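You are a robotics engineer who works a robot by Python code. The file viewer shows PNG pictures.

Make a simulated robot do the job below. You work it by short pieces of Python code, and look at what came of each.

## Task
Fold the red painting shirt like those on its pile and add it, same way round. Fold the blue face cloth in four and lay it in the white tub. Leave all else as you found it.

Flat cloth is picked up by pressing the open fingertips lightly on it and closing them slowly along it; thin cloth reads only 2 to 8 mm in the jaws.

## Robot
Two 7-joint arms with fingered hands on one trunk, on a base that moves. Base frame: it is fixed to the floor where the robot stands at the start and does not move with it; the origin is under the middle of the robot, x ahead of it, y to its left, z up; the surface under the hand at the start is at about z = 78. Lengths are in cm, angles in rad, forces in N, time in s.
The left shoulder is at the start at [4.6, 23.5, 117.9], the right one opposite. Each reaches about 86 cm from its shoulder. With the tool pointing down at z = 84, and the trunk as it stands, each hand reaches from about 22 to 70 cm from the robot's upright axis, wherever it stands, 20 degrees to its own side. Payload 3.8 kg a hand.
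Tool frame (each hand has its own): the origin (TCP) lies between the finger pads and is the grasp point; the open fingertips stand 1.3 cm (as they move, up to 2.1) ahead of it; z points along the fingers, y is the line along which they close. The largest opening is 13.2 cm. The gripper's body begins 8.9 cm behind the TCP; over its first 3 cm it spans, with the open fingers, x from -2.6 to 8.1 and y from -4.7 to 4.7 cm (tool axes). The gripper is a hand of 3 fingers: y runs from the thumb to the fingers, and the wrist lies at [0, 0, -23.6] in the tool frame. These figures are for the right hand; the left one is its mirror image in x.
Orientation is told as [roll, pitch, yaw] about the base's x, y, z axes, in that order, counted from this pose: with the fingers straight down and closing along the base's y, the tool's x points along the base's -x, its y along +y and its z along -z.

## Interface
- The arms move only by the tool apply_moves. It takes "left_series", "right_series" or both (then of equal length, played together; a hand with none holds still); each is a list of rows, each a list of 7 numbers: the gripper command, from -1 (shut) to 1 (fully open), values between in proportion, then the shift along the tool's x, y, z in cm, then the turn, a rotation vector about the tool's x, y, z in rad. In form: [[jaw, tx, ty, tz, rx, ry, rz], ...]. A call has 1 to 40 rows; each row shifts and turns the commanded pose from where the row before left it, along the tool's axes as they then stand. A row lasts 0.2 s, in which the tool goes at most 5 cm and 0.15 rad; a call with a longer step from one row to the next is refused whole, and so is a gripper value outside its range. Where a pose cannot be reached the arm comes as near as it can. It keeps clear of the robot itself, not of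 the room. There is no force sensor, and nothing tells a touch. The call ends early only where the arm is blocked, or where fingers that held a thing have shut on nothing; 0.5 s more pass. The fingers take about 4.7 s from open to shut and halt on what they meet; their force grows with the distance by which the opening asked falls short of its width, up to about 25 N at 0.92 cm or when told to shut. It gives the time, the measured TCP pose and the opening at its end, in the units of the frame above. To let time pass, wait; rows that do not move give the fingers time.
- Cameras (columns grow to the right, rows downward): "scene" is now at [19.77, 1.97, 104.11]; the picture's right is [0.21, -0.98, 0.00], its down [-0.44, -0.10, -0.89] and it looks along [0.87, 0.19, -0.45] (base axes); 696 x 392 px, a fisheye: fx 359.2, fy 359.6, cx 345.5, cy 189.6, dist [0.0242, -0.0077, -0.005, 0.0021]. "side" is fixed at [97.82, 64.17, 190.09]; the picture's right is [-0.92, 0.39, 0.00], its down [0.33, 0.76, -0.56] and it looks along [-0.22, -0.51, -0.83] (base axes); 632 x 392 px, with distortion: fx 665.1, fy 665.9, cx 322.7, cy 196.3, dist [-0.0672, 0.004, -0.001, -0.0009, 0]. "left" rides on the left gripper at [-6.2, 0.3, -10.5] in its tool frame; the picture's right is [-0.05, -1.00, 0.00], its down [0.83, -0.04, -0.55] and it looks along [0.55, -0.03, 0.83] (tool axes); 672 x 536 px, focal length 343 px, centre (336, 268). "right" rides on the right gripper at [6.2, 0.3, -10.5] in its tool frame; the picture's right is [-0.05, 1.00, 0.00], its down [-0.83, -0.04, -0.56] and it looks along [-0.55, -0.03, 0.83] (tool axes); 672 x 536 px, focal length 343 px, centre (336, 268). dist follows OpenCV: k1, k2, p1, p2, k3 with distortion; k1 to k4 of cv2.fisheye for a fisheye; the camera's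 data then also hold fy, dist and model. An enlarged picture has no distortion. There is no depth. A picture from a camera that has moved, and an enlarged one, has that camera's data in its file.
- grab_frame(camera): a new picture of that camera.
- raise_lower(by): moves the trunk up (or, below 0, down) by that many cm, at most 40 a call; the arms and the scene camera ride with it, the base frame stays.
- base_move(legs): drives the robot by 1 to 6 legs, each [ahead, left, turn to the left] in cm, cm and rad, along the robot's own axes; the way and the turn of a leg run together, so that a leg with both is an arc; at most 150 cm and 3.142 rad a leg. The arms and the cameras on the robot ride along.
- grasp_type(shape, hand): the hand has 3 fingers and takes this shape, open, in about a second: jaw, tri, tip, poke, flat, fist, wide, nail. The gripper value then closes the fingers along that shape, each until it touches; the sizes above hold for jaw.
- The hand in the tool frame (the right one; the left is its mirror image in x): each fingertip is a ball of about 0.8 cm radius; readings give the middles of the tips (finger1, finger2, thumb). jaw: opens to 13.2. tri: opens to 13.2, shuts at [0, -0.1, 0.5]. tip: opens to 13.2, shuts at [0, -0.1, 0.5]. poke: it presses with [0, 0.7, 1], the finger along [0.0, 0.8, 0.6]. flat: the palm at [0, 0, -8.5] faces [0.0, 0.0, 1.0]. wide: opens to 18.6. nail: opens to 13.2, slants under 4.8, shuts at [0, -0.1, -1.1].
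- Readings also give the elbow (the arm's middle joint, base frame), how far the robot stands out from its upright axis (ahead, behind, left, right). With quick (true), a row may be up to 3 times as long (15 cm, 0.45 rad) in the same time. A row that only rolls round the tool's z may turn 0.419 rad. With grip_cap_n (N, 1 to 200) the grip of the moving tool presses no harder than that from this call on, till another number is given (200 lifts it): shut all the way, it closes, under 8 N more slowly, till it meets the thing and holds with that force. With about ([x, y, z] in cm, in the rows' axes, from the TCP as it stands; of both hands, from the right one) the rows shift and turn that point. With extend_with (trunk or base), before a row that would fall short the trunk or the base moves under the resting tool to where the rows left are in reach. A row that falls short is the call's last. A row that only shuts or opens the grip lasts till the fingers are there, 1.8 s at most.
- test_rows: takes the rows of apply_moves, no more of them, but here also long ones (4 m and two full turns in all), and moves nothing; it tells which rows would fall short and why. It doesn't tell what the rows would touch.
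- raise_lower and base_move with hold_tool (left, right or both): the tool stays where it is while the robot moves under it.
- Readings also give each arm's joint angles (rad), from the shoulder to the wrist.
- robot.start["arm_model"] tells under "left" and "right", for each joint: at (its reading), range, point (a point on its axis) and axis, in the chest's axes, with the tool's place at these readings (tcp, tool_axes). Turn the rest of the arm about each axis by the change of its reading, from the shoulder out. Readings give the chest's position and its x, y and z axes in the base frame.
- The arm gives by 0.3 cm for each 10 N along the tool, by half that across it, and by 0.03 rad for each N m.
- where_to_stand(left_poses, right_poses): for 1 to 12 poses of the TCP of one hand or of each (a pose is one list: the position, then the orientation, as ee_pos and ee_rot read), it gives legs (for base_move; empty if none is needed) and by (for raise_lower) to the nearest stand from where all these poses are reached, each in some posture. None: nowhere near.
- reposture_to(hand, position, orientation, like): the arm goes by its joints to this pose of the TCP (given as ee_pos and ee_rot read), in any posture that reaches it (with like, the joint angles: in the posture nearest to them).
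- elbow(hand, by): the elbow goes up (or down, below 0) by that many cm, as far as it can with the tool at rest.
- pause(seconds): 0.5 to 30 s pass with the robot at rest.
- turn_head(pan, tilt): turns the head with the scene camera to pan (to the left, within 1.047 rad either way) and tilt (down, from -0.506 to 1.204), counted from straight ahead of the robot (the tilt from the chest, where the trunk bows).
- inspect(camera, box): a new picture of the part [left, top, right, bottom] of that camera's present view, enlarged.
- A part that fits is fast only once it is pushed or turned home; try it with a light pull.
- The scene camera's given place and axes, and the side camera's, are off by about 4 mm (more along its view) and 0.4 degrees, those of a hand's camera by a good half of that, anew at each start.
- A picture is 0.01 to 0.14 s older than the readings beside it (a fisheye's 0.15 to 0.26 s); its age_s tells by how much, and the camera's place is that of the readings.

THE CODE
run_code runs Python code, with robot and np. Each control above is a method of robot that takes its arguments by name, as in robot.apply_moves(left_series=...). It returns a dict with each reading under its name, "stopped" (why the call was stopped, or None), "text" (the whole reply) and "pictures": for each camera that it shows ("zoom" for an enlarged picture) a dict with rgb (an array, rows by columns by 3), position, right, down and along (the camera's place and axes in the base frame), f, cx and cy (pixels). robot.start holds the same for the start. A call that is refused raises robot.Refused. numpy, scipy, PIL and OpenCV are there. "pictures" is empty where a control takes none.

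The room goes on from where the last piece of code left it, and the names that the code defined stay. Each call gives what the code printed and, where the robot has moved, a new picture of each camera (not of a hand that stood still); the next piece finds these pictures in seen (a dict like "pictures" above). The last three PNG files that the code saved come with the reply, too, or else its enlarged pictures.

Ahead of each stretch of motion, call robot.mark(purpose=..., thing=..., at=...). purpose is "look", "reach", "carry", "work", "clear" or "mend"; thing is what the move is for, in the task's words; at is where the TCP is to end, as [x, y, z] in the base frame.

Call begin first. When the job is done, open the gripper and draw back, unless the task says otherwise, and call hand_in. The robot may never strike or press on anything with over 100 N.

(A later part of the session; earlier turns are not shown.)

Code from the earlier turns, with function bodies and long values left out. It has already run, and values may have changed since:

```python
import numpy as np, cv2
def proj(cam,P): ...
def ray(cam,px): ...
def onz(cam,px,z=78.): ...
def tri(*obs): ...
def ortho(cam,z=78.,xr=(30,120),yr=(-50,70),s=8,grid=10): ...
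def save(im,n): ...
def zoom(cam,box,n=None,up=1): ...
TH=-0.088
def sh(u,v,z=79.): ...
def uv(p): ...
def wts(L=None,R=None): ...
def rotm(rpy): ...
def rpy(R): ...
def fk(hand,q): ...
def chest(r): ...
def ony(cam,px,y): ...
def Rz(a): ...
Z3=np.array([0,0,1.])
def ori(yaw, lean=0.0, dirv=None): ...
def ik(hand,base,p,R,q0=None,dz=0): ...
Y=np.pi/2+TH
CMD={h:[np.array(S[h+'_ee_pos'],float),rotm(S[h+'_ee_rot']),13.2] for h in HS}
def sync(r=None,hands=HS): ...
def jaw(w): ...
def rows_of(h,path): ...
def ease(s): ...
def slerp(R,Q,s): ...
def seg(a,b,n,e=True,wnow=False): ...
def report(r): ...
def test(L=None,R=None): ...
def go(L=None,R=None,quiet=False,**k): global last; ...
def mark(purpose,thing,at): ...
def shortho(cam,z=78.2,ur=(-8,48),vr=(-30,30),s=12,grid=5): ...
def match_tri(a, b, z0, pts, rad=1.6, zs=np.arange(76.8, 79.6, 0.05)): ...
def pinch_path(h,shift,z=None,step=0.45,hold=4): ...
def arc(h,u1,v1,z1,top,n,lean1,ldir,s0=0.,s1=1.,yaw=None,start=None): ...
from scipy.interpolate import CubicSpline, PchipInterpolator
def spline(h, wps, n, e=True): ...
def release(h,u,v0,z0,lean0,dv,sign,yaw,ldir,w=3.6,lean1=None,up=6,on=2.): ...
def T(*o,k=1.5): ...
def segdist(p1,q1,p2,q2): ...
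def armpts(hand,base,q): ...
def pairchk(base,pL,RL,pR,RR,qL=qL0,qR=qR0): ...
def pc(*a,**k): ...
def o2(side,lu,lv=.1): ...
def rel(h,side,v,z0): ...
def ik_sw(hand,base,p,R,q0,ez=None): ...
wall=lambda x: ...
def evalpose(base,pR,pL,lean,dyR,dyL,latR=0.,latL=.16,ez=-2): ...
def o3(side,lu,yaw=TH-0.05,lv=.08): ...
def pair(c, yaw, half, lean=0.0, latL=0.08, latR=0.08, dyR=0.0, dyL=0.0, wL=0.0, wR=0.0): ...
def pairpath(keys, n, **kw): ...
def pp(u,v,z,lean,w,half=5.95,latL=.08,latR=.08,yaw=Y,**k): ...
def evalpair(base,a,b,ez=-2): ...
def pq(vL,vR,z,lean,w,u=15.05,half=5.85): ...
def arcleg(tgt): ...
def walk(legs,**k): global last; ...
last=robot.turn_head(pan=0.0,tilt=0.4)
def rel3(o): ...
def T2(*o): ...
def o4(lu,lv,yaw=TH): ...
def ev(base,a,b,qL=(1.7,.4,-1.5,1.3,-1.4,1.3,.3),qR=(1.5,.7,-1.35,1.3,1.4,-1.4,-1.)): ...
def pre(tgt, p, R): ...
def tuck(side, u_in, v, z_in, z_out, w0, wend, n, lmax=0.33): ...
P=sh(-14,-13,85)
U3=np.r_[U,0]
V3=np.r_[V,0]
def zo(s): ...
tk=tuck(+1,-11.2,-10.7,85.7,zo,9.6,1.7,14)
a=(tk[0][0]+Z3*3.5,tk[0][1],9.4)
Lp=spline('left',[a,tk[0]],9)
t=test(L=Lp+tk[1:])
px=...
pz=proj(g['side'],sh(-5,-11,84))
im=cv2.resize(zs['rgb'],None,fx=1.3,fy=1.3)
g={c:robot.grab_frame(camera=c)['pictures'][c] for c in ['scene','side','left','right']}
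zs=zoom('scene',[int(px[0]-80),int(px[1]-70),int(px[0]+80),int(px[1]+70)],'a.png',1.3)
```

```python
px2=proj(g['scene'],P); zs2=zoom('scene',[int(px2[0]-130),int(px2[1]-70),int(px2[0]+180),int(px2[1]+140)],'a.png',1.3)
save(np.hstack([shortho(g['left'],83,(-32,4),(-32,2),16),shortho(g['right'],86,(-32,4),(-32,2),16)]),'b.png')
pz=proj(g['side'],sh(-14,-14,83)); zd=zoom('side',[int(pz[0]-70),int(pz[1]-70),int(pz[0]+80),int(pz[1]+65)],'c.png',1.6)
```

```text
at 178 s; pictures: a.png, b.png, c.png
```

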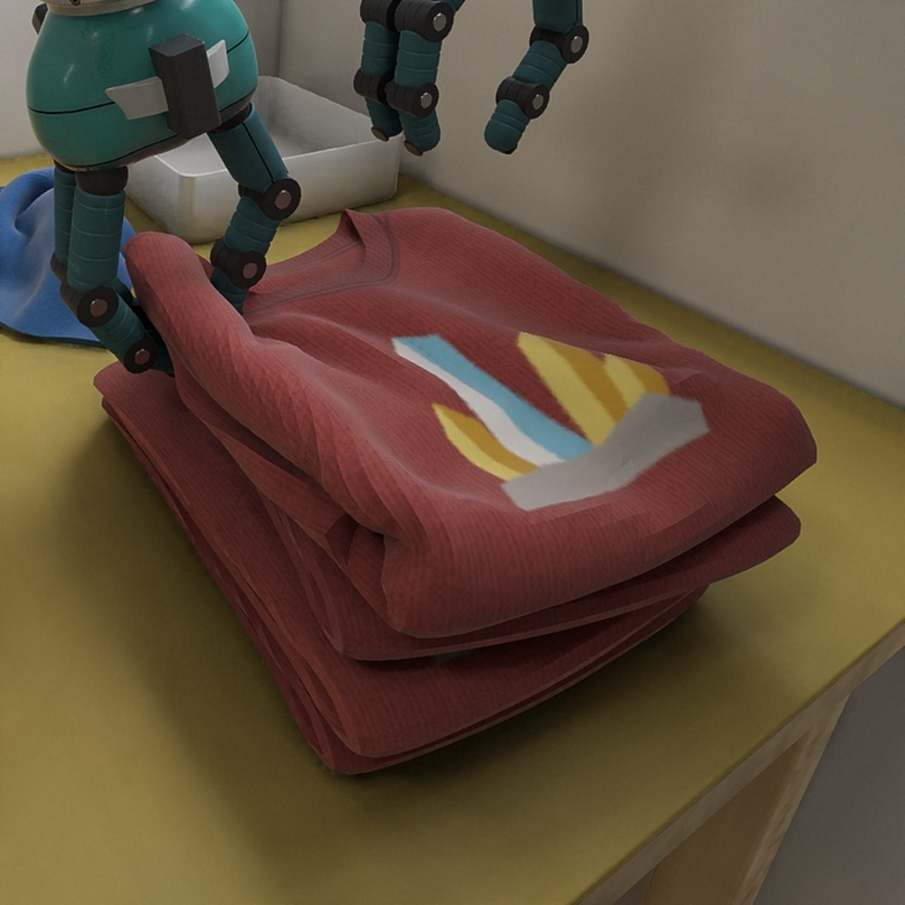

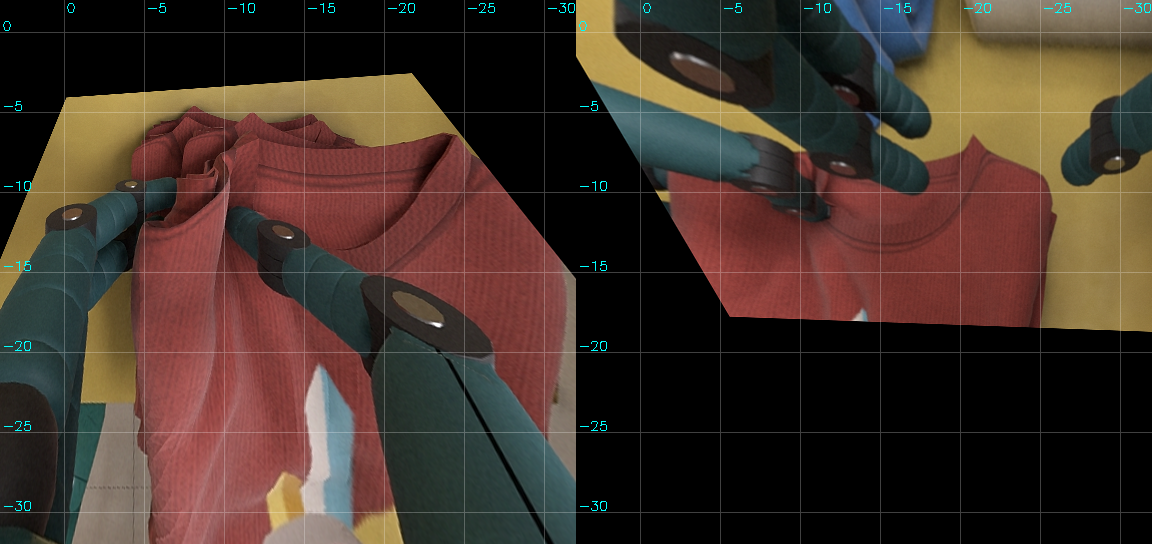

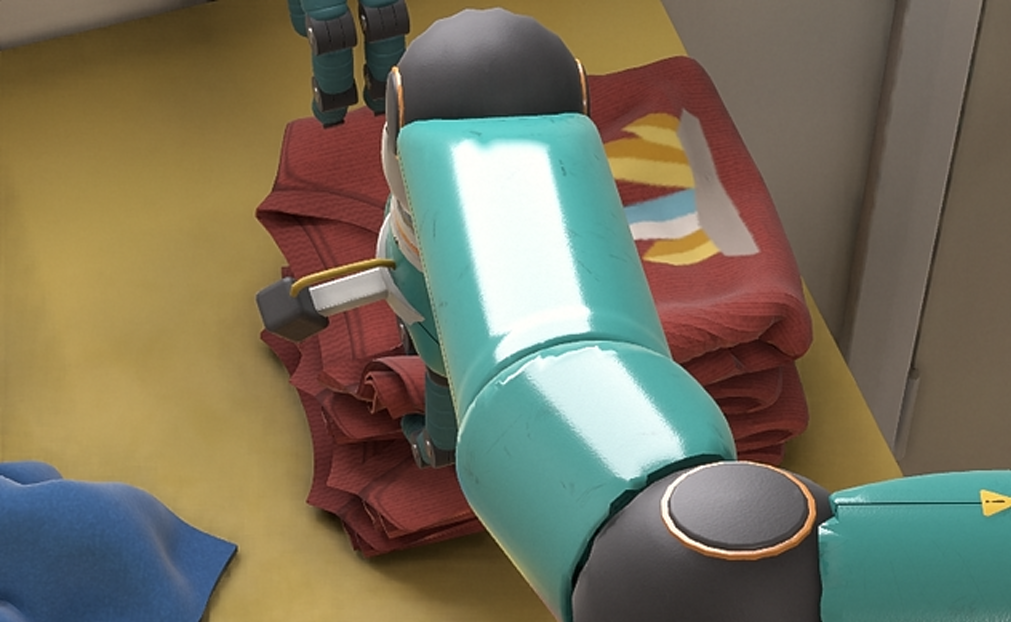

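```python
for n,p_ in dict(L0=(345,688),R0=(728,500),L1=(345,657),R1=(800,532)).items():
    print(n,[uv(onz(zs2,np.array(p_)/1.3,z)).round(1) for z in (81.5,82.)])
for n,p_,z in [('s2L',(360,758),80),('s2R',(727,550),80),('s1L',(335,773),78.2),('s1R',(709,585),78.2),('myL',(405,636),83.3),('myR0',(768,440),83.5),('myR1',(815,460),83.5)]:
    print(n,uv(onz(zs2,np.array(p_)/1.3,z)).round(1))
print('collar tips L cam',[uv(onz(g['left'],p_,z)).round(1) for p_,z in [((314,45),79.3),((305,68),81),((433,68),82.7)]])
print(ev((23.14,18.2,-0.601),(CMD['left'][0],CMD['left'][1]),(CMD['right'][0],CMD['right'][1])))
for yaw in (TH,TH+.5,Y,TH-.5):
  for lv in (0,-.15):
    print(round(yaw,2),lv,ev((23.14,18.2,-0.601),(CMD['left'][0],CMD['left'][1]),(sh(-22,-31,83),o4(-.1,lv,yaw))))
zoom('scene',[420,290,600,392],'a.png',1.5)
```

```text
L0 [array([ -5.2, -25.7]), array([ -4.9, -25.9])]
R0 [array([-22.7, -27. ]), array([-22. , -27.2])]
L1 [array([ -5.8, -24.9]), array([ -5.6, -25.2])]
R1 [array([-23.3, -29.1]), array([-22.7, -29.3])]
s2L [ -5.  -26.8]
s2R [-22.  -27.7]
s1L [ -4.9 -25.9]
s1R [-21.8 -27.6]
myL [ -6.8 -26.2]
myR0 [-24.5 -26.9]
myR1 [-24.9 -28.4]
collar tips L cam [array([-8.9, -4.7]), array([-8.3, -5.4]), array([-12.6,  -5.1])]
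{'eL': 0.0, 'eR': 0.0, 'elR': 1.01, 'elL': 1.51, 'q7': -1.47, 'gap': 5.91, 'd': 26.59}
-0.09 0 {'eL': 0.0, 'eR': 0.0, 'elR': 1.98, 'elL': 1.51, 'q7': -1.04, 'gap': -2.05, 'd': 29.6}
-0.09 -0.15 {'eL': 0.0, 'eR': 0.0, 'elR': 2.09, 'elL': 1.51, 'q7': -1.02, 'gap': -2.46, 'd': 32.13}
0.41 0 {'eL': 0.0, 'eR': 0.0, 'elR': 1.98, 'elL': 1.51, 'q7': -1.54, 'gap': -2.05, 'd': 29.6}
0.41 -0.15 {'eL': 0.0, 'eR': 0.0, 'elR': 2.09, 'elL': 1.51, 'q7': -1.52, 'gap': -2.46, 'd': 32.13}
1.48 0 {'eL': 0.0, 'eR': 0.0, 'elR': 1.98, 'elL': 1.51, 'q7': -2.61, 'gap': -2.05, 'd': 29.6}
1.48 -0.15 {'eL': 0.0, 'eR': 0.0, 'elR': 2.09, 'elL': 1.51, 'q7': -2.59, 'gap': -2.46, 'd': 32.13}
-0.59 0 {'eL': 0.0, 'eR': 0.0, 'elR': 1.98, 'elL': 1.51, 'q7': -0.54, 'gap': -2.05, 'd': 29.6}
-0.59 -0.15 {'eL': 0.0, 'eR': 0.0, 'elR': 2.09, 'elL': 1.51, 'q7': -0.52, 'gap': -2.46, 'd': 32.13}
at 178 s; pictures: a.png
```

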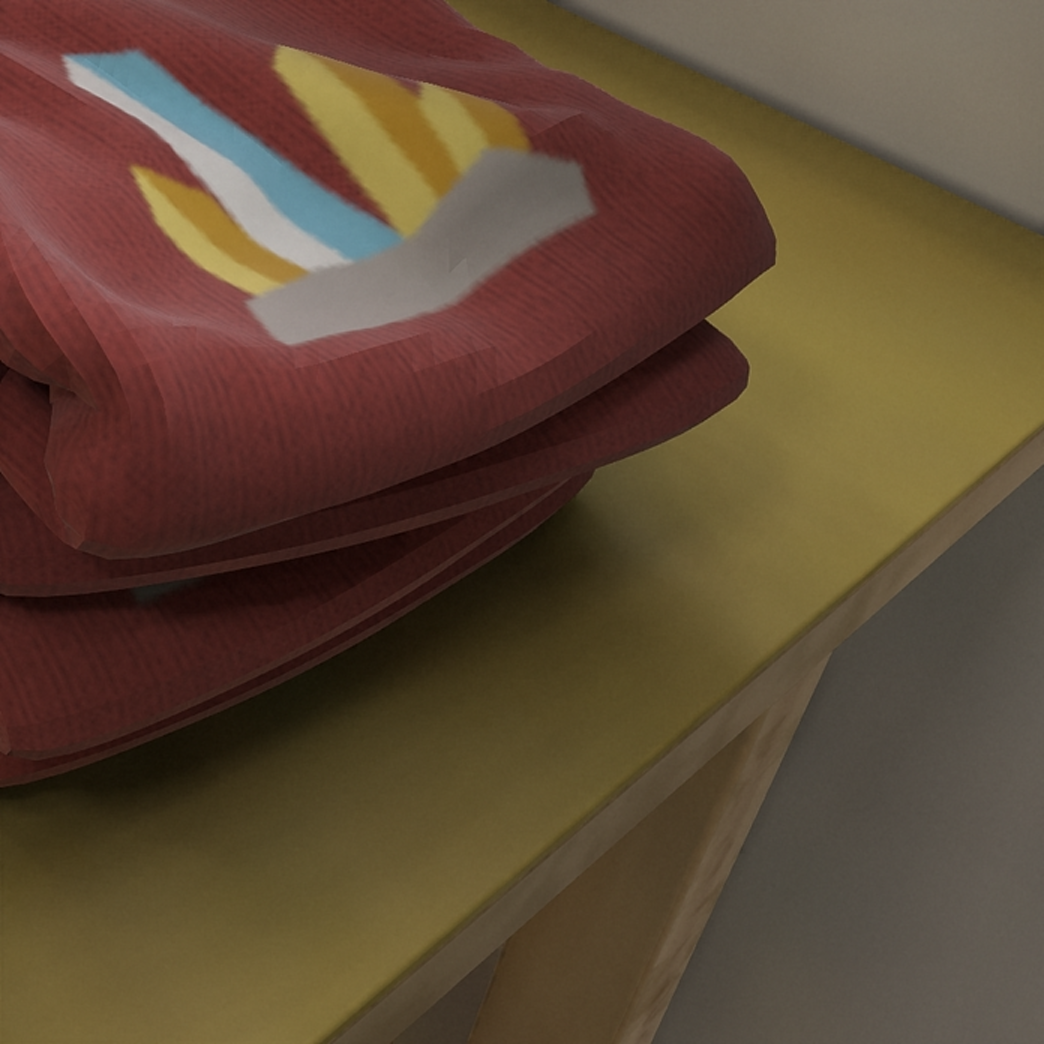

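```python
def tipR(u,v,z,R,w=0.,x=-1.2):
    # TCP so that the finger at tool x stands at (u,v,z)
    return sh(u,v,z)-R@np.array([x,w/2+.8,.5])
B0=tuple(last['robot x, y, heading'])
for yw in (1.2,1.35):
  for lu in (-.05,-.15):
   for lv in (0,.1,.2):
    Rr=o4(lu,lv,TH+yw); pr=tipR(-27,-16,82.3,Rr)
    print(yw,lu,lv,uv(pr).round(1),ev(B0,(CMD['left'][0],CMD['left'][1]),(pr,Rr)))
```

```text
1.2 -0.05 0 [-28.4 -15.7] {'eL': 0.0, 'eR': 0.0, 'elR': 1.21, 'elL': 1.51, 'q7': -2.61, 'gap': 3.18, 'd': 27.26}
1.2 -0.05 0.1 [-28.4 -15.6] {'eL': 0.0, 'eR': 0.0, 'elR': 1.06, 'elL': 1.51, 'q7': -2.67, 'gap': 4.99, 'd': 26.93}
1.2 -0.05 0.2 [-28.4 -15.6] {'eL': 0.0, 'eR': 0.0, 'elR': 0.87, 'elL': 1.51, 'q7': -2.74, 'gap': 7.37, 'd': 26.76}
1.2 -0.15 0 [-28.5 -15.7] {'eL': 0.0, 'eR': 0.0, 'elR': 1.13, 'elL': 1.51, 'q7': -2.7, 'gap': 3.19, 'd': 29.63}
1.2 -0.15 0.1 [-28.5 -15.7] {'eL': 0.0, 'eR': 0.0, 'elR': 0.97, 'elL': 1.51, 'q7': -2.76, 'gap': 5.12, 'd': 29.33}
1.2 -0.15 0.2 [-28.5 -15.6] {'eL': 0.0, 'eR': 0.0, 'elR': 0.76, 'elL': 1.51, 'q7': -2.84, 'gap': 7.78, 'd': 28.81}
1.35 -0.05 0 [-28.4 -15.5] {'eL': 0.0, 'eR': 0.0, 'elR': 1.2, 'elL': 1.51, 'q7': -2.76, 'gap': 3.32, 'd': 27.16}
1.35 -0.05 0.1 [-28.4 -15.4] {'eL': 0.0, 'eR': 0.0, 'elR': 1.04, 'elL': 1.51, 'q7': -2.82, 'gap': 5.17, 'd': 26.85}
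1.35 -0.05 0.2 [-28.4 -15.4] {'eL': 0.0, 'eR': 0.0, 'elR': 0.85, 'elL': 1.51, 'q7': -2.9, 'gap': 7.61, 'd': 26.67}
1.35 -0.15 0 [-28.4 -15.5] {'eL': 0.0, 'eR': 0.0, 'elR': 1.12, 'elL': 1.51, 'q7': -2.86, 'gap': 3.33, 'd': 29.53}
1.35 -0.15 0.1 [-28.4 -15.4] {'eL': 0.0, 'eR': 0.0, 'elR': 0.95, 'elL': 1.51, 'q7': -2.92, 'gap': 5.31, 'd': 29.25}
1.35 -0.15 0.2 [-28.4 -15.4] {'eL': 0.0, 'eR': 0.27, 'elR': 0.78, 'elL': 1.51, 'q7': -2.97, 'gap': 7.63, 'd': 28.75}
at 178 s; pictures: none, as the robot has not moved
```

```python
Rr=o4(-.13,.14,TH+1.25); pr=tipR(-27.3,-16,82.35,Rr)
Rp=spline('right',[(pr+Z3*8.5-U3*.2,slerp(CMD['right'][1],Rr,.75),1.5),(pr+Z3*4-U3*.2,Rr,0.),(pr,Rr,0.)],17)
p,R,w=CMD['left']
Lp=seg((p,R,w),(p+Z3*1.1,R,w),5)
Lp=[(p,R,w)]*12+Lp
t=test(L=Lp,R=Rp)
if 'every row' in t['text']:
    mark('mend','top shirt of the pile',pr); go(L=Lp,R=Rp)
    e=last['right_elbow']; print('gap',e[1]-7.5-wall(e[0]))
    g={c:robot.grab_frame(camera=c)['pictures'][c] for c in ['scene','side','left','right']}
    zs2=zoom('scene',[int(px2[0]-130),int(px2[1]-70),int(px2[0]+180),int(px2[1]+140)],'a.png',1.3)
```

```text
every row is in reach
left fingertips at the last pose, as now bent (base frame): [[66.9, -10.4, 85.7], [64.6, -9.4, 85.5], [65.5, -12.7, 86.6]]
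right fingertips at the last pose, as now bent (base frame): [[55.3, -30.8, 82.7], [56.3, -28.7, 82.8], [62.2, -32.5, 81.6]]
t 182.0 stopped None base [23.14, 18.2, -0.601] chest [23.82, 17.72, 116.28] out [67.0, 28.0, 37.0, 40.0]
  left [ 65.74 -11.61  86.58] err [ 0.16 -0.06 -0.04] rot err [-0.3 -0.3  0.1] w 1.6 elbow [70.91, 22.71, 117.2] q [ 1.71  0.67 -1.52  1.55 -1.61  1.07  0.2 ] 
      tips [[-1.21, 1.46, 0.55], [1.2, 2.31, 0.48], [0.0, -1.39, 0.43]]
  right [ 59.03 -31.22  82.65] err [ 0.06 -0.06  0.04] rot err [-0.1  0.2 -0.3] w 0.0 elbow [33.02, -29.81, 110.9] q [ 1.47  0.7  -1.23  0.95  1.59 -1.55 -2.8 ] 
      tips [[1.15, 0.32, 0.45], [-1.25, 0.29, 0.42], [-0.01, -0.3, 0.17]]
gap 5.230659999999993
at 182 s; pictures: scene, right, left, side, a.png
```

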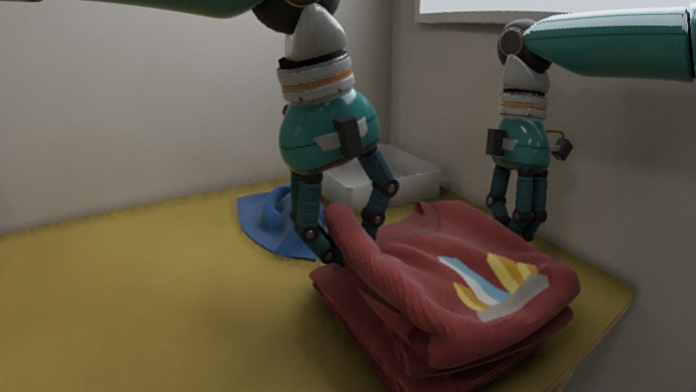

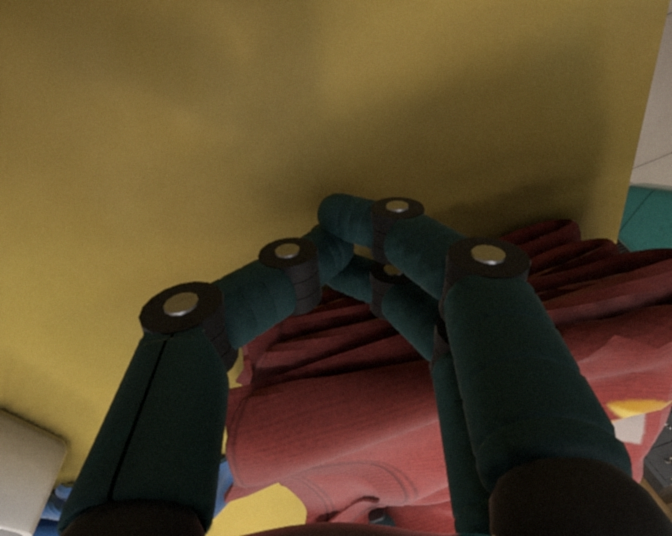

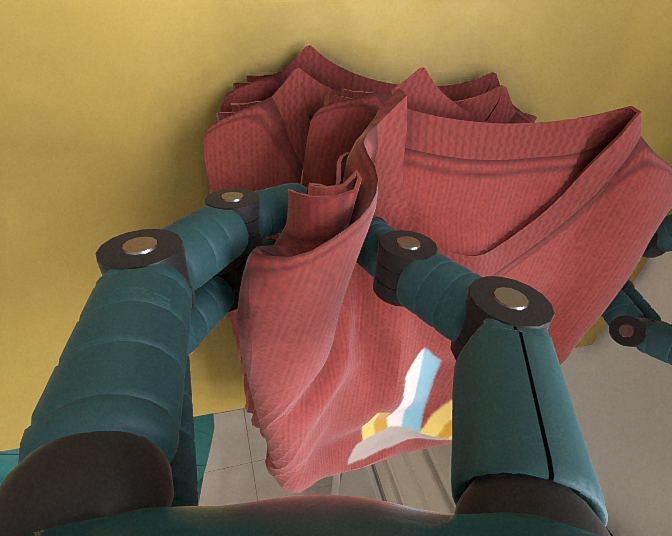

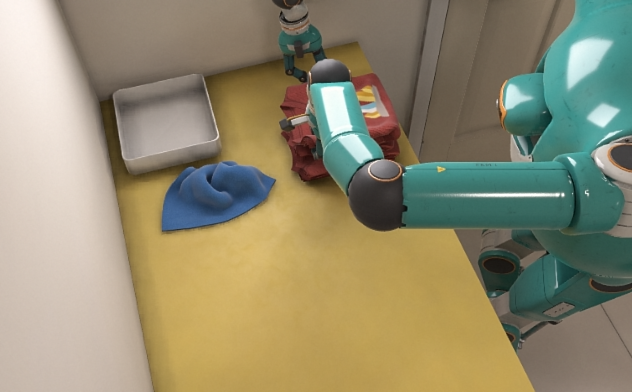

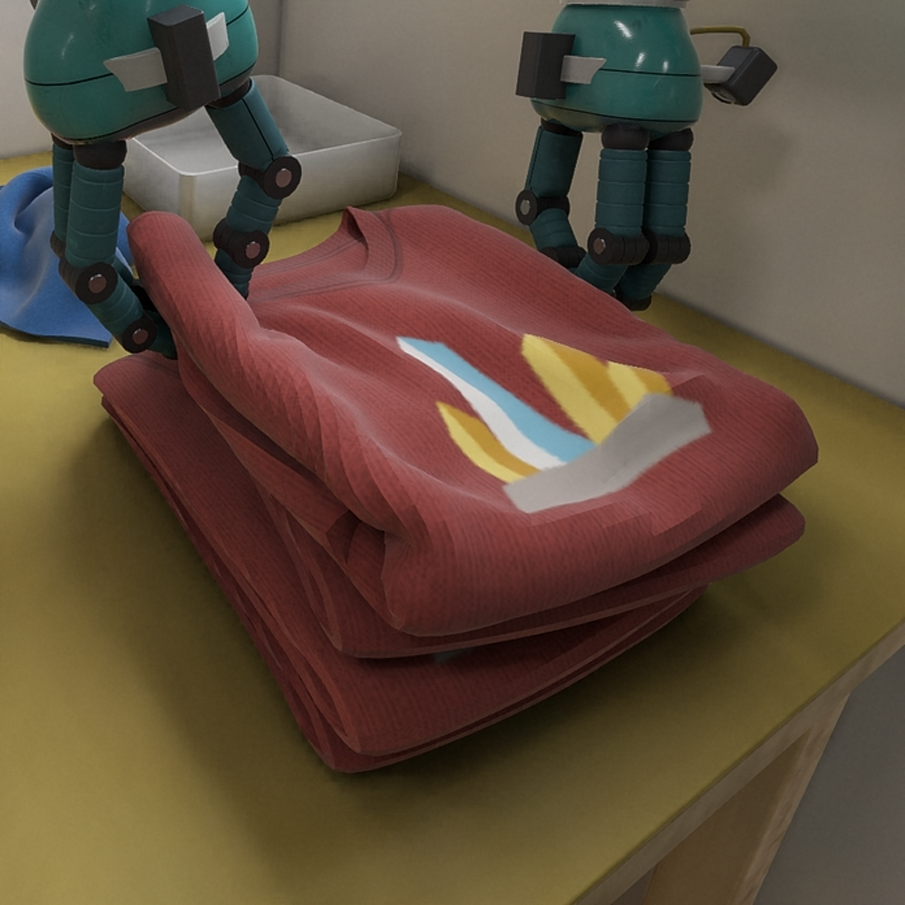

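```python
p0_=CMD['right'][0].copy()
Rp=spline('right',[(p0_+U3*1.3+V3*.1,Rr,0.),(p0_+U3*2.7+V3*1.5,Rr,0.)],9)
mark('mend','top shirt of the pile',Rp[-1][0]); go(R=Rp)
def snap(*cs):
    global g
    g={c:robot.grab_frame(camera=c)['pictures'][c] for c in ['scene','side','left','right']}
snap()
zs2=zoom('scene',[int(px2[0]-130),int(px2[1]-70),int(px2[0]+180),int(px2[1]+140)],'a.png',1.3); save(g['left']['rgb'],'b.png')
```

```text
t 184.1 stopped None base [23.14, 18.2, -0.601] chest [23.82, 17.71, 116.28] out [67.0, 28.0, 37.0, 39.0]
  left [ 65.73 -11.61  86.55] err [ 0.15 -0.06 -0.07] rot err [-0.1 -0.3  0.1] w 1.6 elbow [70.91, 22.71, 117.2] q [ 1.71  0.67 -1.52  1.55 -1.61  1.07  0.2 ] 
      tips [[-1.21, 1.46, 0.55], [1.2, 2.31, 0.48], [0.0, -1.39, 0.43]]
  right [ 60.77 -28.55  82.65] err [0.07 0.05 0.04] rot err [-0.1  0.2 -0.3] w 0.0 elbow [34.49, -28.6, 110.7] q [ 1.49  0.64 -1.22  0.93  1.58 -1.55 -2.76] 
      tips [[1.26, 0.18, 0.44], [-1.18, 0.13, 0.32], [-0.04, -0.07, 0.09]]
at 184 s; pictures: scene, right, side, a.png, b.png
```

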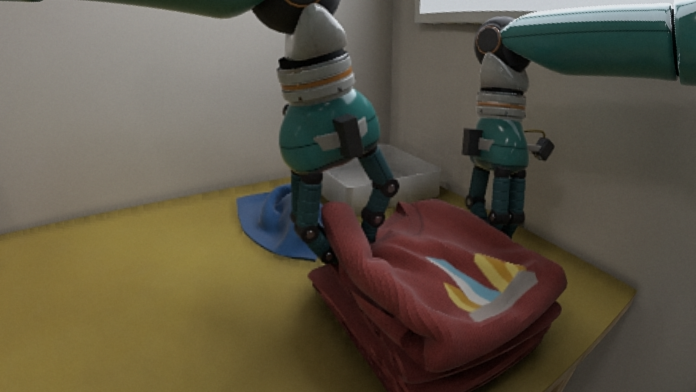

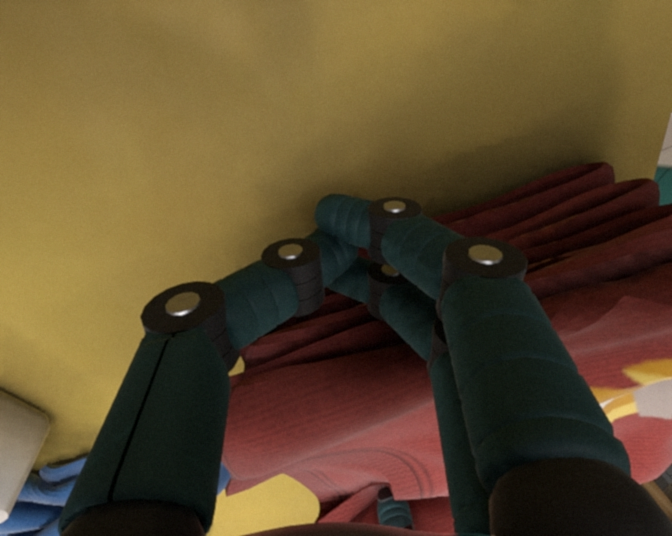

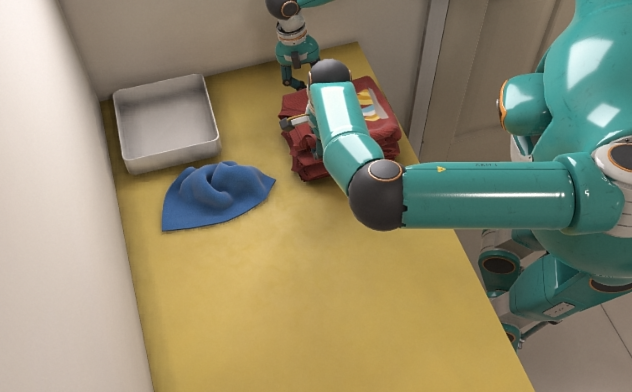

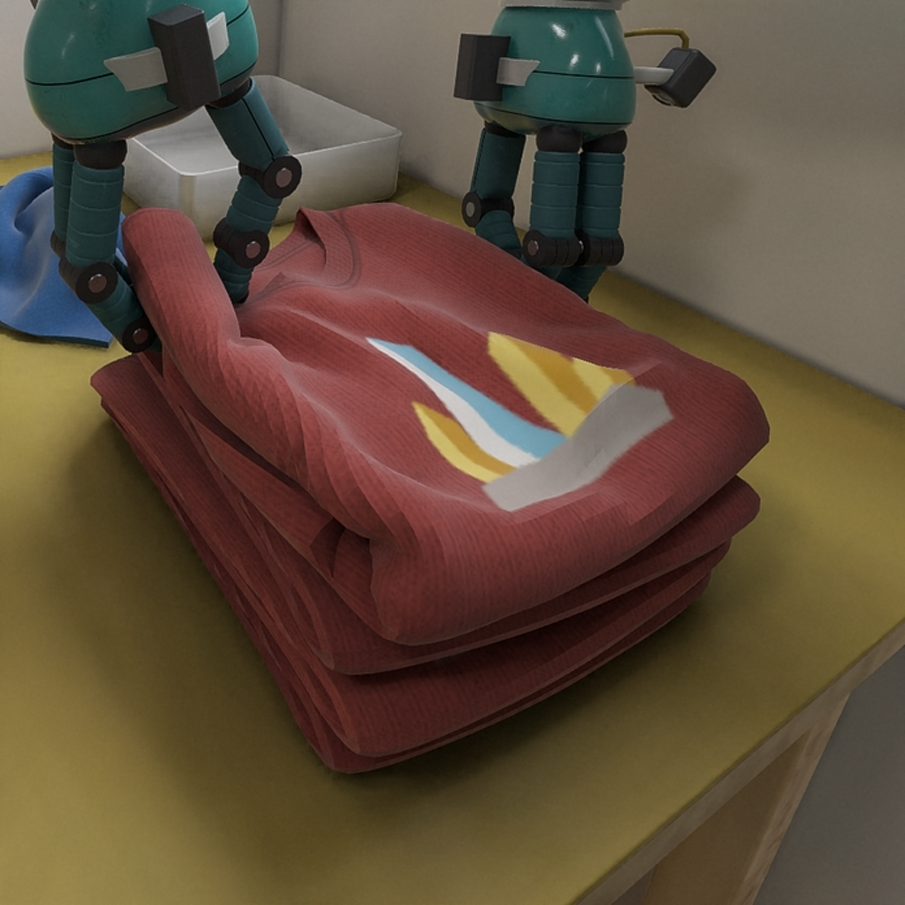

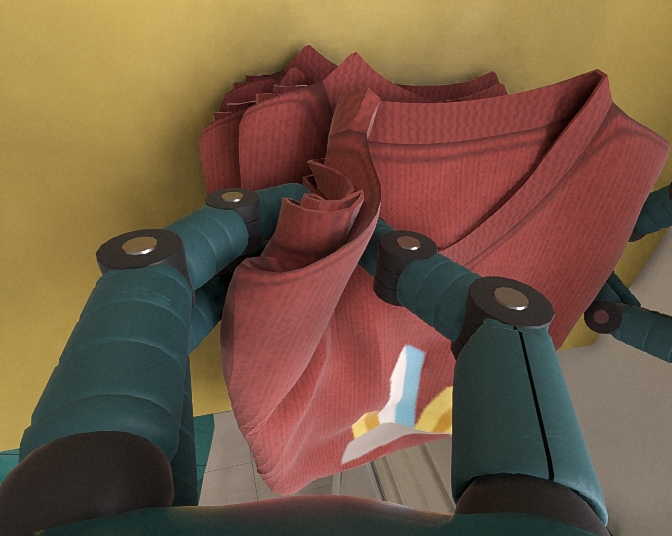

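```python
p0_=CMD['right'][0].copy()
Rp=spline('right',[(p0_+Z3*.3+U3*.1+V3*.2,Rr,0.),(p0_+Z3*.35+U3*.6+V3*.95,Rr,0.)],5)
mark('mend','top shirt of the pile',Rp[-1][0]); go(R=Rp,quiet=True)
p1_=CMD['right'][0].copy(); Rup=o4(-.15,.1,TH+.7)
Rp=spline('right',[(p1_-U3*1.2+Z3*1,Rr,0.),(p1_-U3*1.5+Z3*6+V3*.5,slerp(Rr,Rup,.4),0.),(sh(-26,-12,94),Rup,0.)],10)
mark('clear','top shirt of the pile',Rp[-1][0]); go(R=Rp)
snap()
zs2=zoom('scene',[int(px2[0]-130),int(px2[1]-70),int(px2[0]+180),int(px2[1]+140)],'a.png',1.3); save(g['left']['rgb'],'b.png')
pz=proj(g['side'],sh(-8,-12,84)); zd=zoom('side',[int(pz[0]-55),int(pz[1]-45),int(pz[0]+55),int(pz[1]+40)],'c.png',1.6)
```

```text
t 187.7 stopped None base [23.13, 18.2, -0.601] chest [23.76, 17.75, 116.32] out [68.0, 28.0, 37.0, 39.0]
  left [ 65.66 -11.58  86.58] err [ 0.08 -0.03 -0.04] rot err [-0.1 -0.3  0.1] w 1.6 elbow [70.8, 22.73, 117.2] q [ 1.71  0.67 -1.53  1.55 -1.6   1.06  0.2 ] 
      tips [[-1.21, 1.46, 0.55], [1.2, 2.31, 0.48], [0.0, -1.39, 0.43]]
  right [ 62.78 -28.75  94.03] err [ 0.02 -0.01  0.03] rot err [ 0.3  0.1 -0.1] w 0.0 elbow [35.19, -28.8, 116.39] q [ 1.64  0.69 -1.16  0.93  1.66 -1.7  -2.2 ] 
      tips [[1.16, 0.4, 0.45], [-1.24, 0.46, 0.4], [0.03, -0.41, 0.18]]
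at 188 s; pictures: scene, right, side, a.png, b.png, c.png
```

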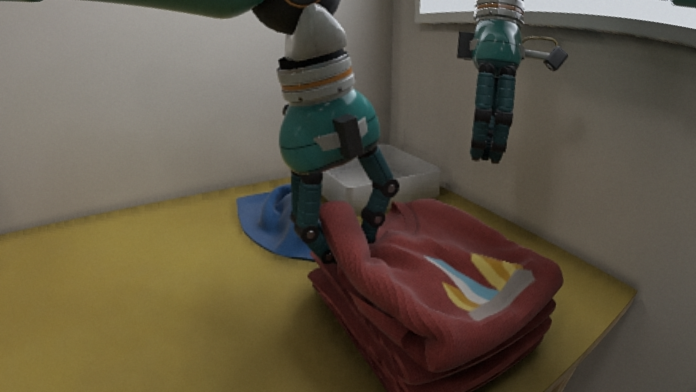

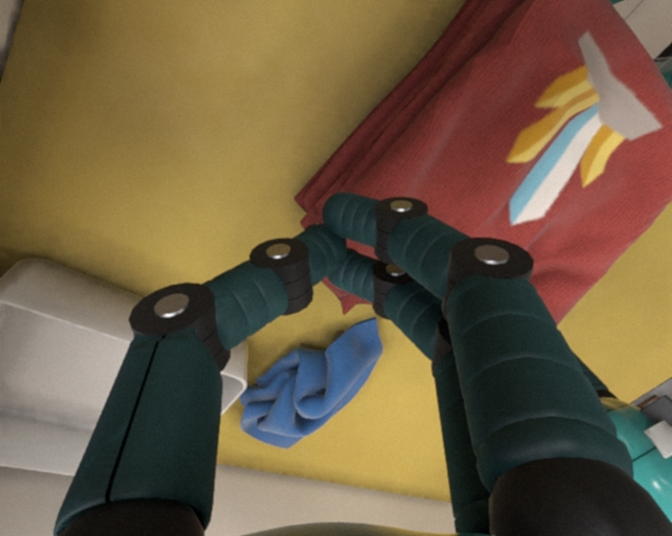

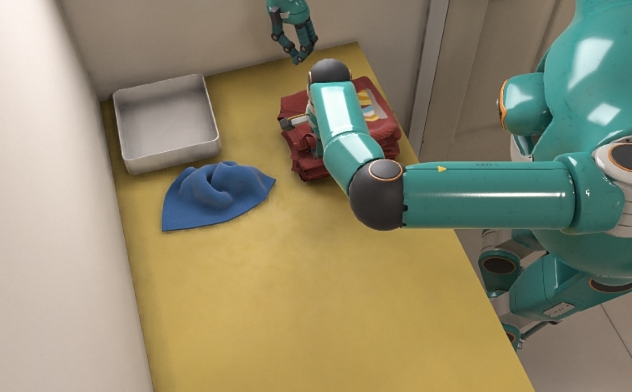

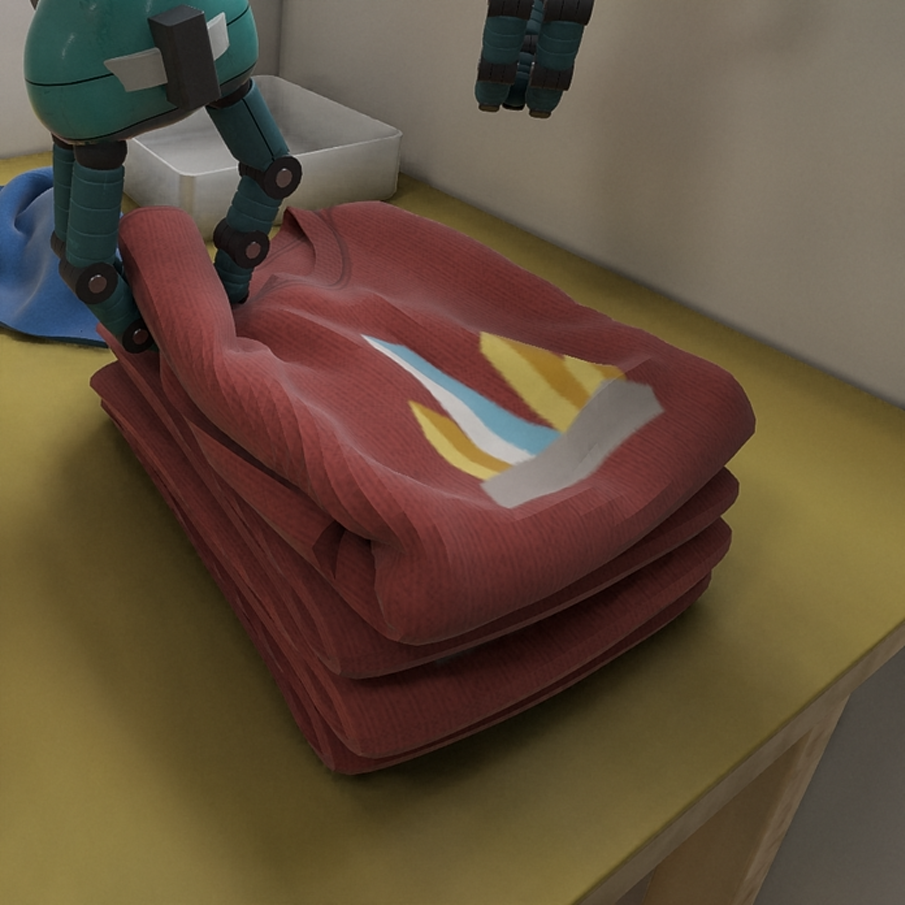

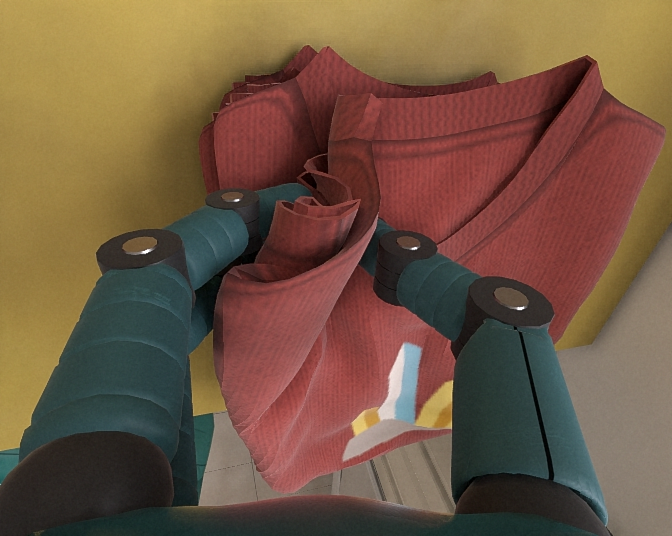

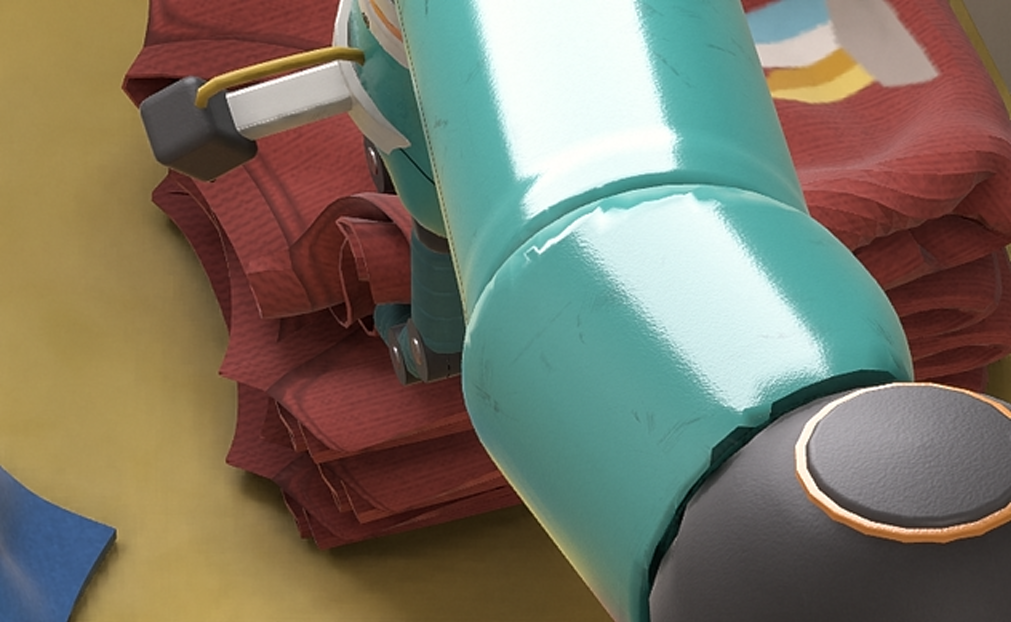

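```python
def zo2(s): return float(np.interp(s,[0,1],[85.2,85.2]))
tk2=tuck(+1,-9.7,-10.7,85.85,zo2,1.7,7.4,9)
p,R,w=CMD['left']
print(uv(p),p[2],[ (uv(q).round(1),round(q[2],1)) for q,_,_ in tk2[:2]])
Lp=seg((p,R,w),(tk2[0][0],tk2[0][1],3.4),3)+[(q,R_,max(w_,3.4)) for q,R_,w_ in tk2[1:]]+[tk2[-1]]
mark('work','red painting shirt',tk2[-1][0]); go(L=Lp)
snap()
zs2=zoom('scene',[int(px2[0]-130),int(px2[1]-70),int(px2[0]+180),int(px2[1]+140)],'a.png',1.3)
```

```text
[ -8.62 -10.7 ] 86.61869560344556 [(array([ -7.9, -10.7]), np.float64(86.0)), (array([ -7.6, -10.7]), np.float64(86.0))]
t 190.4 stopped None base [23.14, 18.2, -0.601] chest [23.79, 17.74, 116.32] out [68.0, 28.0, 37.0, 39.0]
  left [65.94 -8.17 85.96] err [ 0.05 -0.1  -0.01] rot err [-0.3  0.2 -0.1] w 7.33 elbow [70.5, 22.0, 117.81] q [ 1.74  0.65 -1.56  1.52 -1.53  1.21  0.17] 
      tips [[-1.13, 4.36, 0.47], [1.24, 4.4, 0.5], [0.06, -4.68, 0.37]]
  right [ 62.82 -28.75  94.02] err [ 0.06 -0.01  0.02] rot err [0.4 0.1 0.1] w 0.0 elbow [35.19, -28.8, 116.39] q [ 1.64  0.69 -1.16  0.93  1.66 -1.7  -2.2 ] 
      tips [[1.21, 0.28, 0.49], [-1.14, 0.42, 0.52], [0.07, -0.41, 0.28]]
at 191 s; pictures: scene, left, side, a.png
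```

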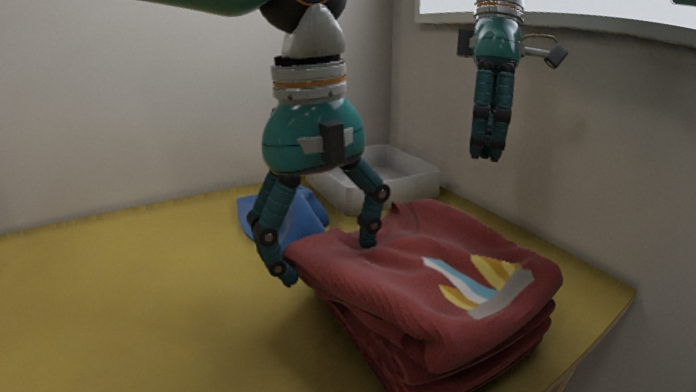

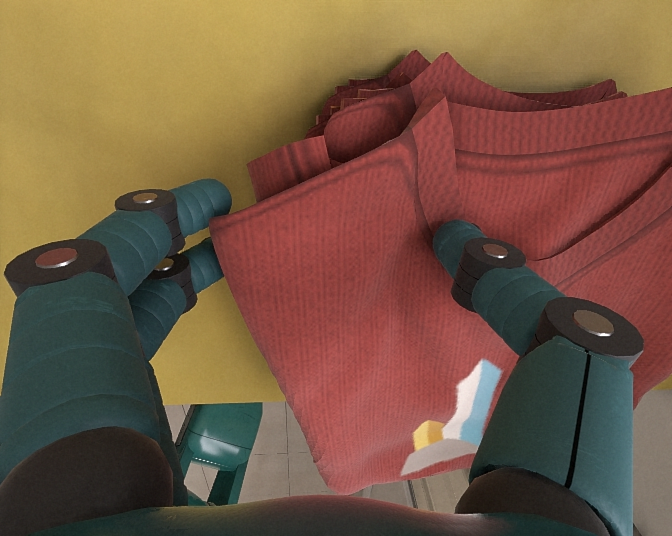

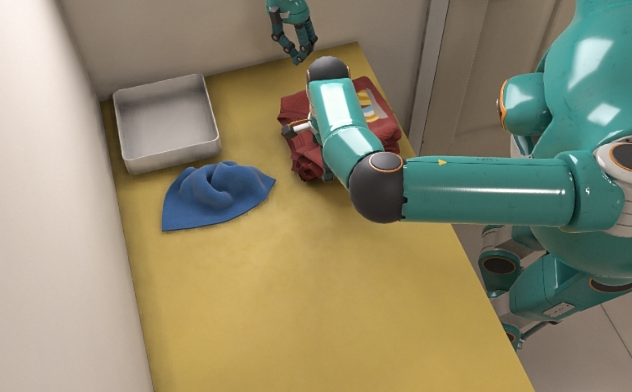

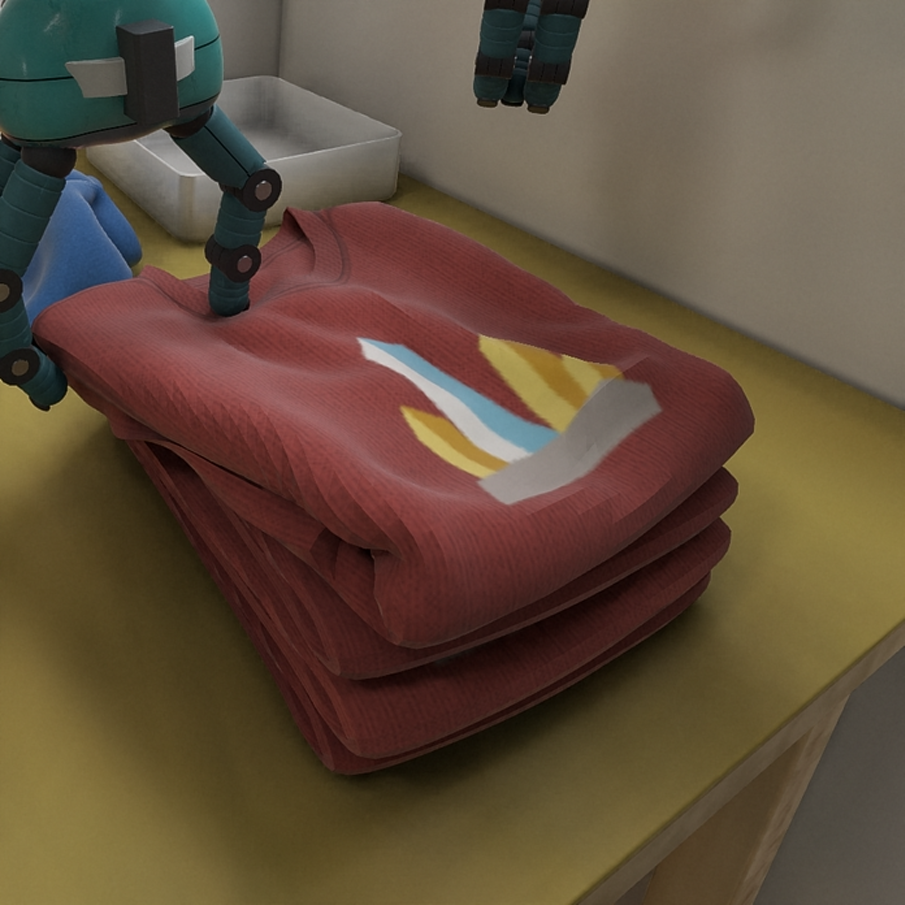

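```python
zs=zoom('scene',[int(px[0]-80),int(px[1]-70),int(px[0]+80),int(px[1]+70)],'a.png',1.3)
pz=proj(g['side'],sh(-6,-12,84)); zd=zoom('side',[int(pz[0]-45),int(pz[1]-40),int(pz[0]+55),int(pz[1]+35)],'b.png',1.6)
save(np.hstack([shortho(g['left'],85,(-32,4),(-32,2),16),shortho(g['right'],85.5,(-32,4),(-32,2),16)]),'c.png')
```

```text
at 191 s; pictures: a.png, b.png, c.png
```

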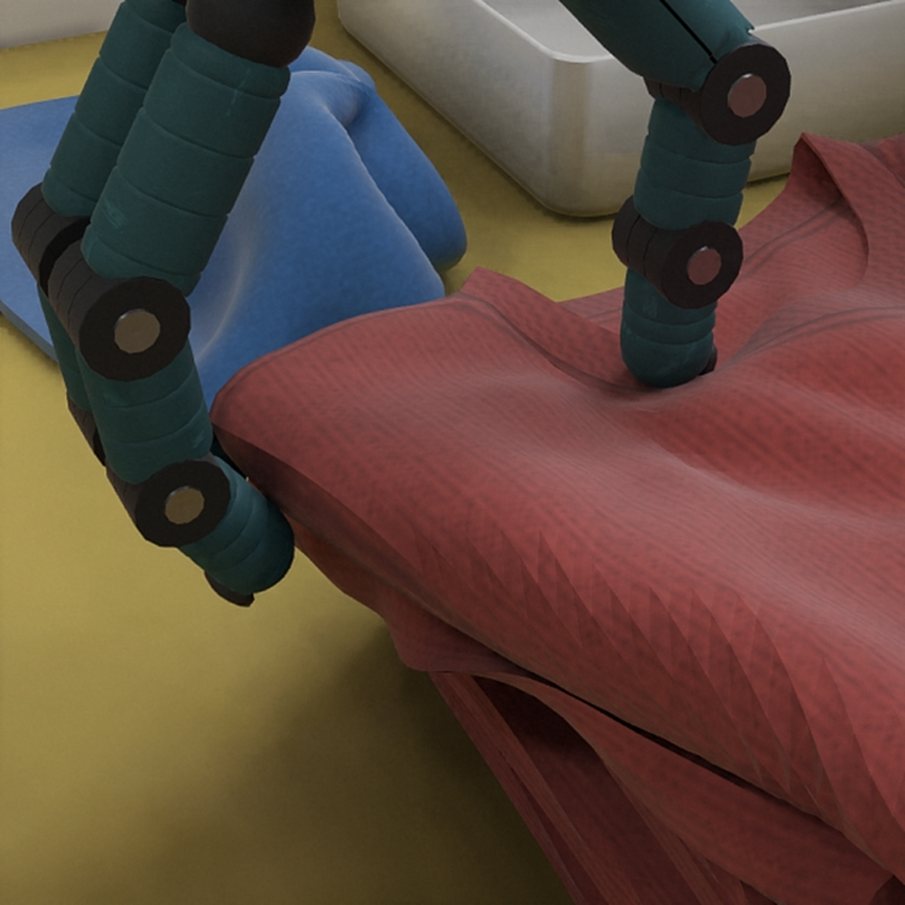

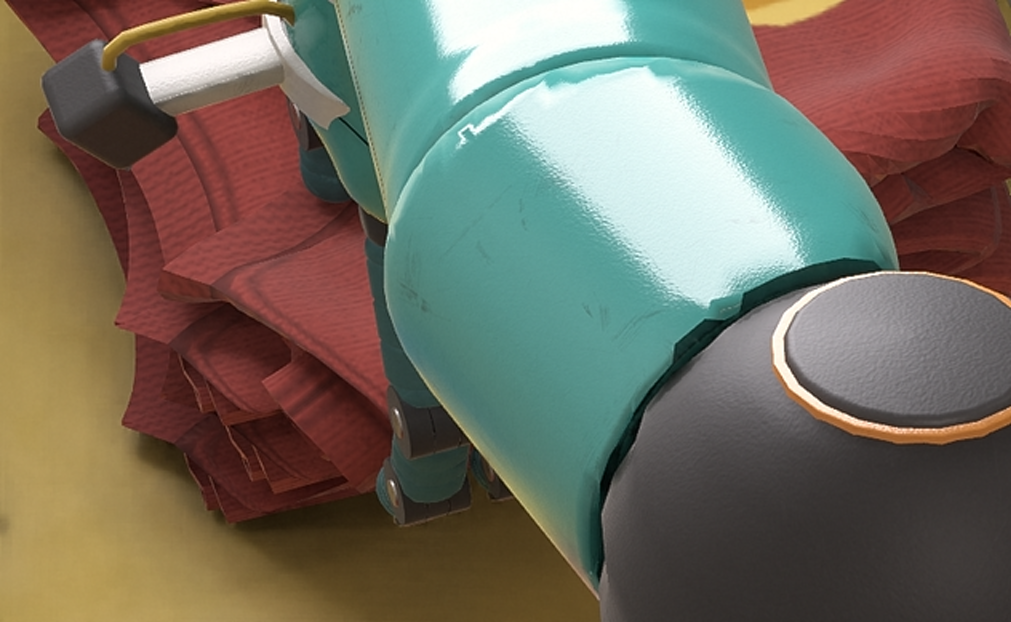

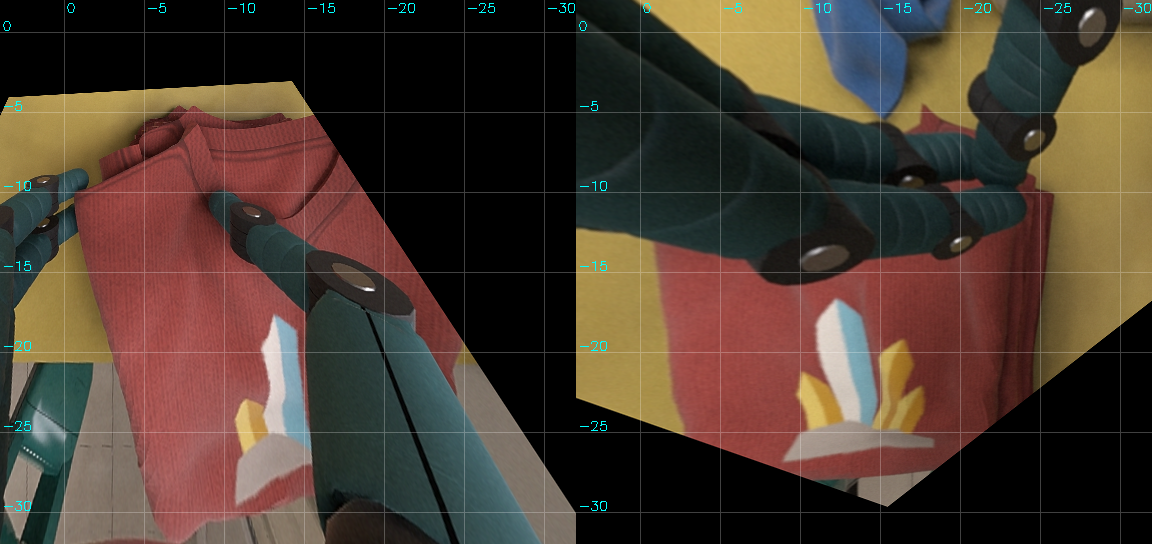

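```python
def two(th,fi,lv=0.):
    th=sh(*th); fi=sh(*fi); y=fi-th; d=np.linalg.norm(y); y/=d
    z=-Z3-V3*lv; z=z-y*(y@z); z/=np.linalg.norm(z); R=np.c_[np.cross(y,z),y,z]
    return ((th+fi)/2-z*.45,R,d-1.7)
def twopath(keys,ns):
    K=np.array(keys,float); t=np.r_[0,np.cumsum(ns)]; f=PchipInterpolator(t,K)
    return [two(f(i)[:3],f(i)[3:6]) for i in range(1,int(t[-1])+1)]
K=[[-9.7,-10.7,85.85,-0.6,-10.7,85.2],
   [-10.8,-10.7,85.6,-0.2,-11.2,85.5],
   [-10.9,-10.7,85.6,-0.5,-12.0,88.2],
   [-10.9,-10.7,85.5,-2.7,-12.0,88.1],
   [-10.9,-10.7,85.3,-3.3,-11.9,86.0]]
Lp=twopath(K,[3,3,4,3])
t=test(L=Lp)
if 'every row' in t['text']:
    mark('work','red painting shirt',Lp[-1][0]); go(L=Lp)
    snap(); zs=zoom('scene',[int(px[0]-80),int(px[1]-70),int(px[0]+80),int(px[1]+70)],'a.png',1.3)
```

```text
every row is in reach
left fingertips at the last pose, as now bent (base frame): [[66.1, -5.6, 86.0], [63.7, -5.7, 86.0], [65.5, -14.7, 85.2]]
t 193.6 stopped None base [23.14, 18.2, -0.601] chest [23.8, 17.73, 116.31] out [68.0, 28.0, 31.0, 39.0]
  left [ 65.23 -10.25  86.19] err [ 0.11 -0.23  0.09] rot err [-0.7 -0.3 -0.5] w 4.68 elbow [67.6, 16.49, 117.62] q [ 1.79  0.46 -1.58  1.27 -1.44  1.37  0.24] 
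      tips [[-1.2, 3.15, 0.47], [1.17, 3.1, 0.45], [-0.08, -2.95, 0.27]]
  right [ 62.84 -28.73  93.95] err [ 0.08  0.01 -0.05] rot err [0.4 0.1 0.1] w 0.0 elbow [35.19, -28.8, 116.39] q [ 1.64  0.69 -1.16  0.93  1.66 -1.7  -2.2 ] 
      tips [[1.21, 0.28, 0.49], [-1.14, 0.42, 0.52], [0.07, -0.41, 0.28]]
at 194 s; pictures: scene, left, side, a.png
```

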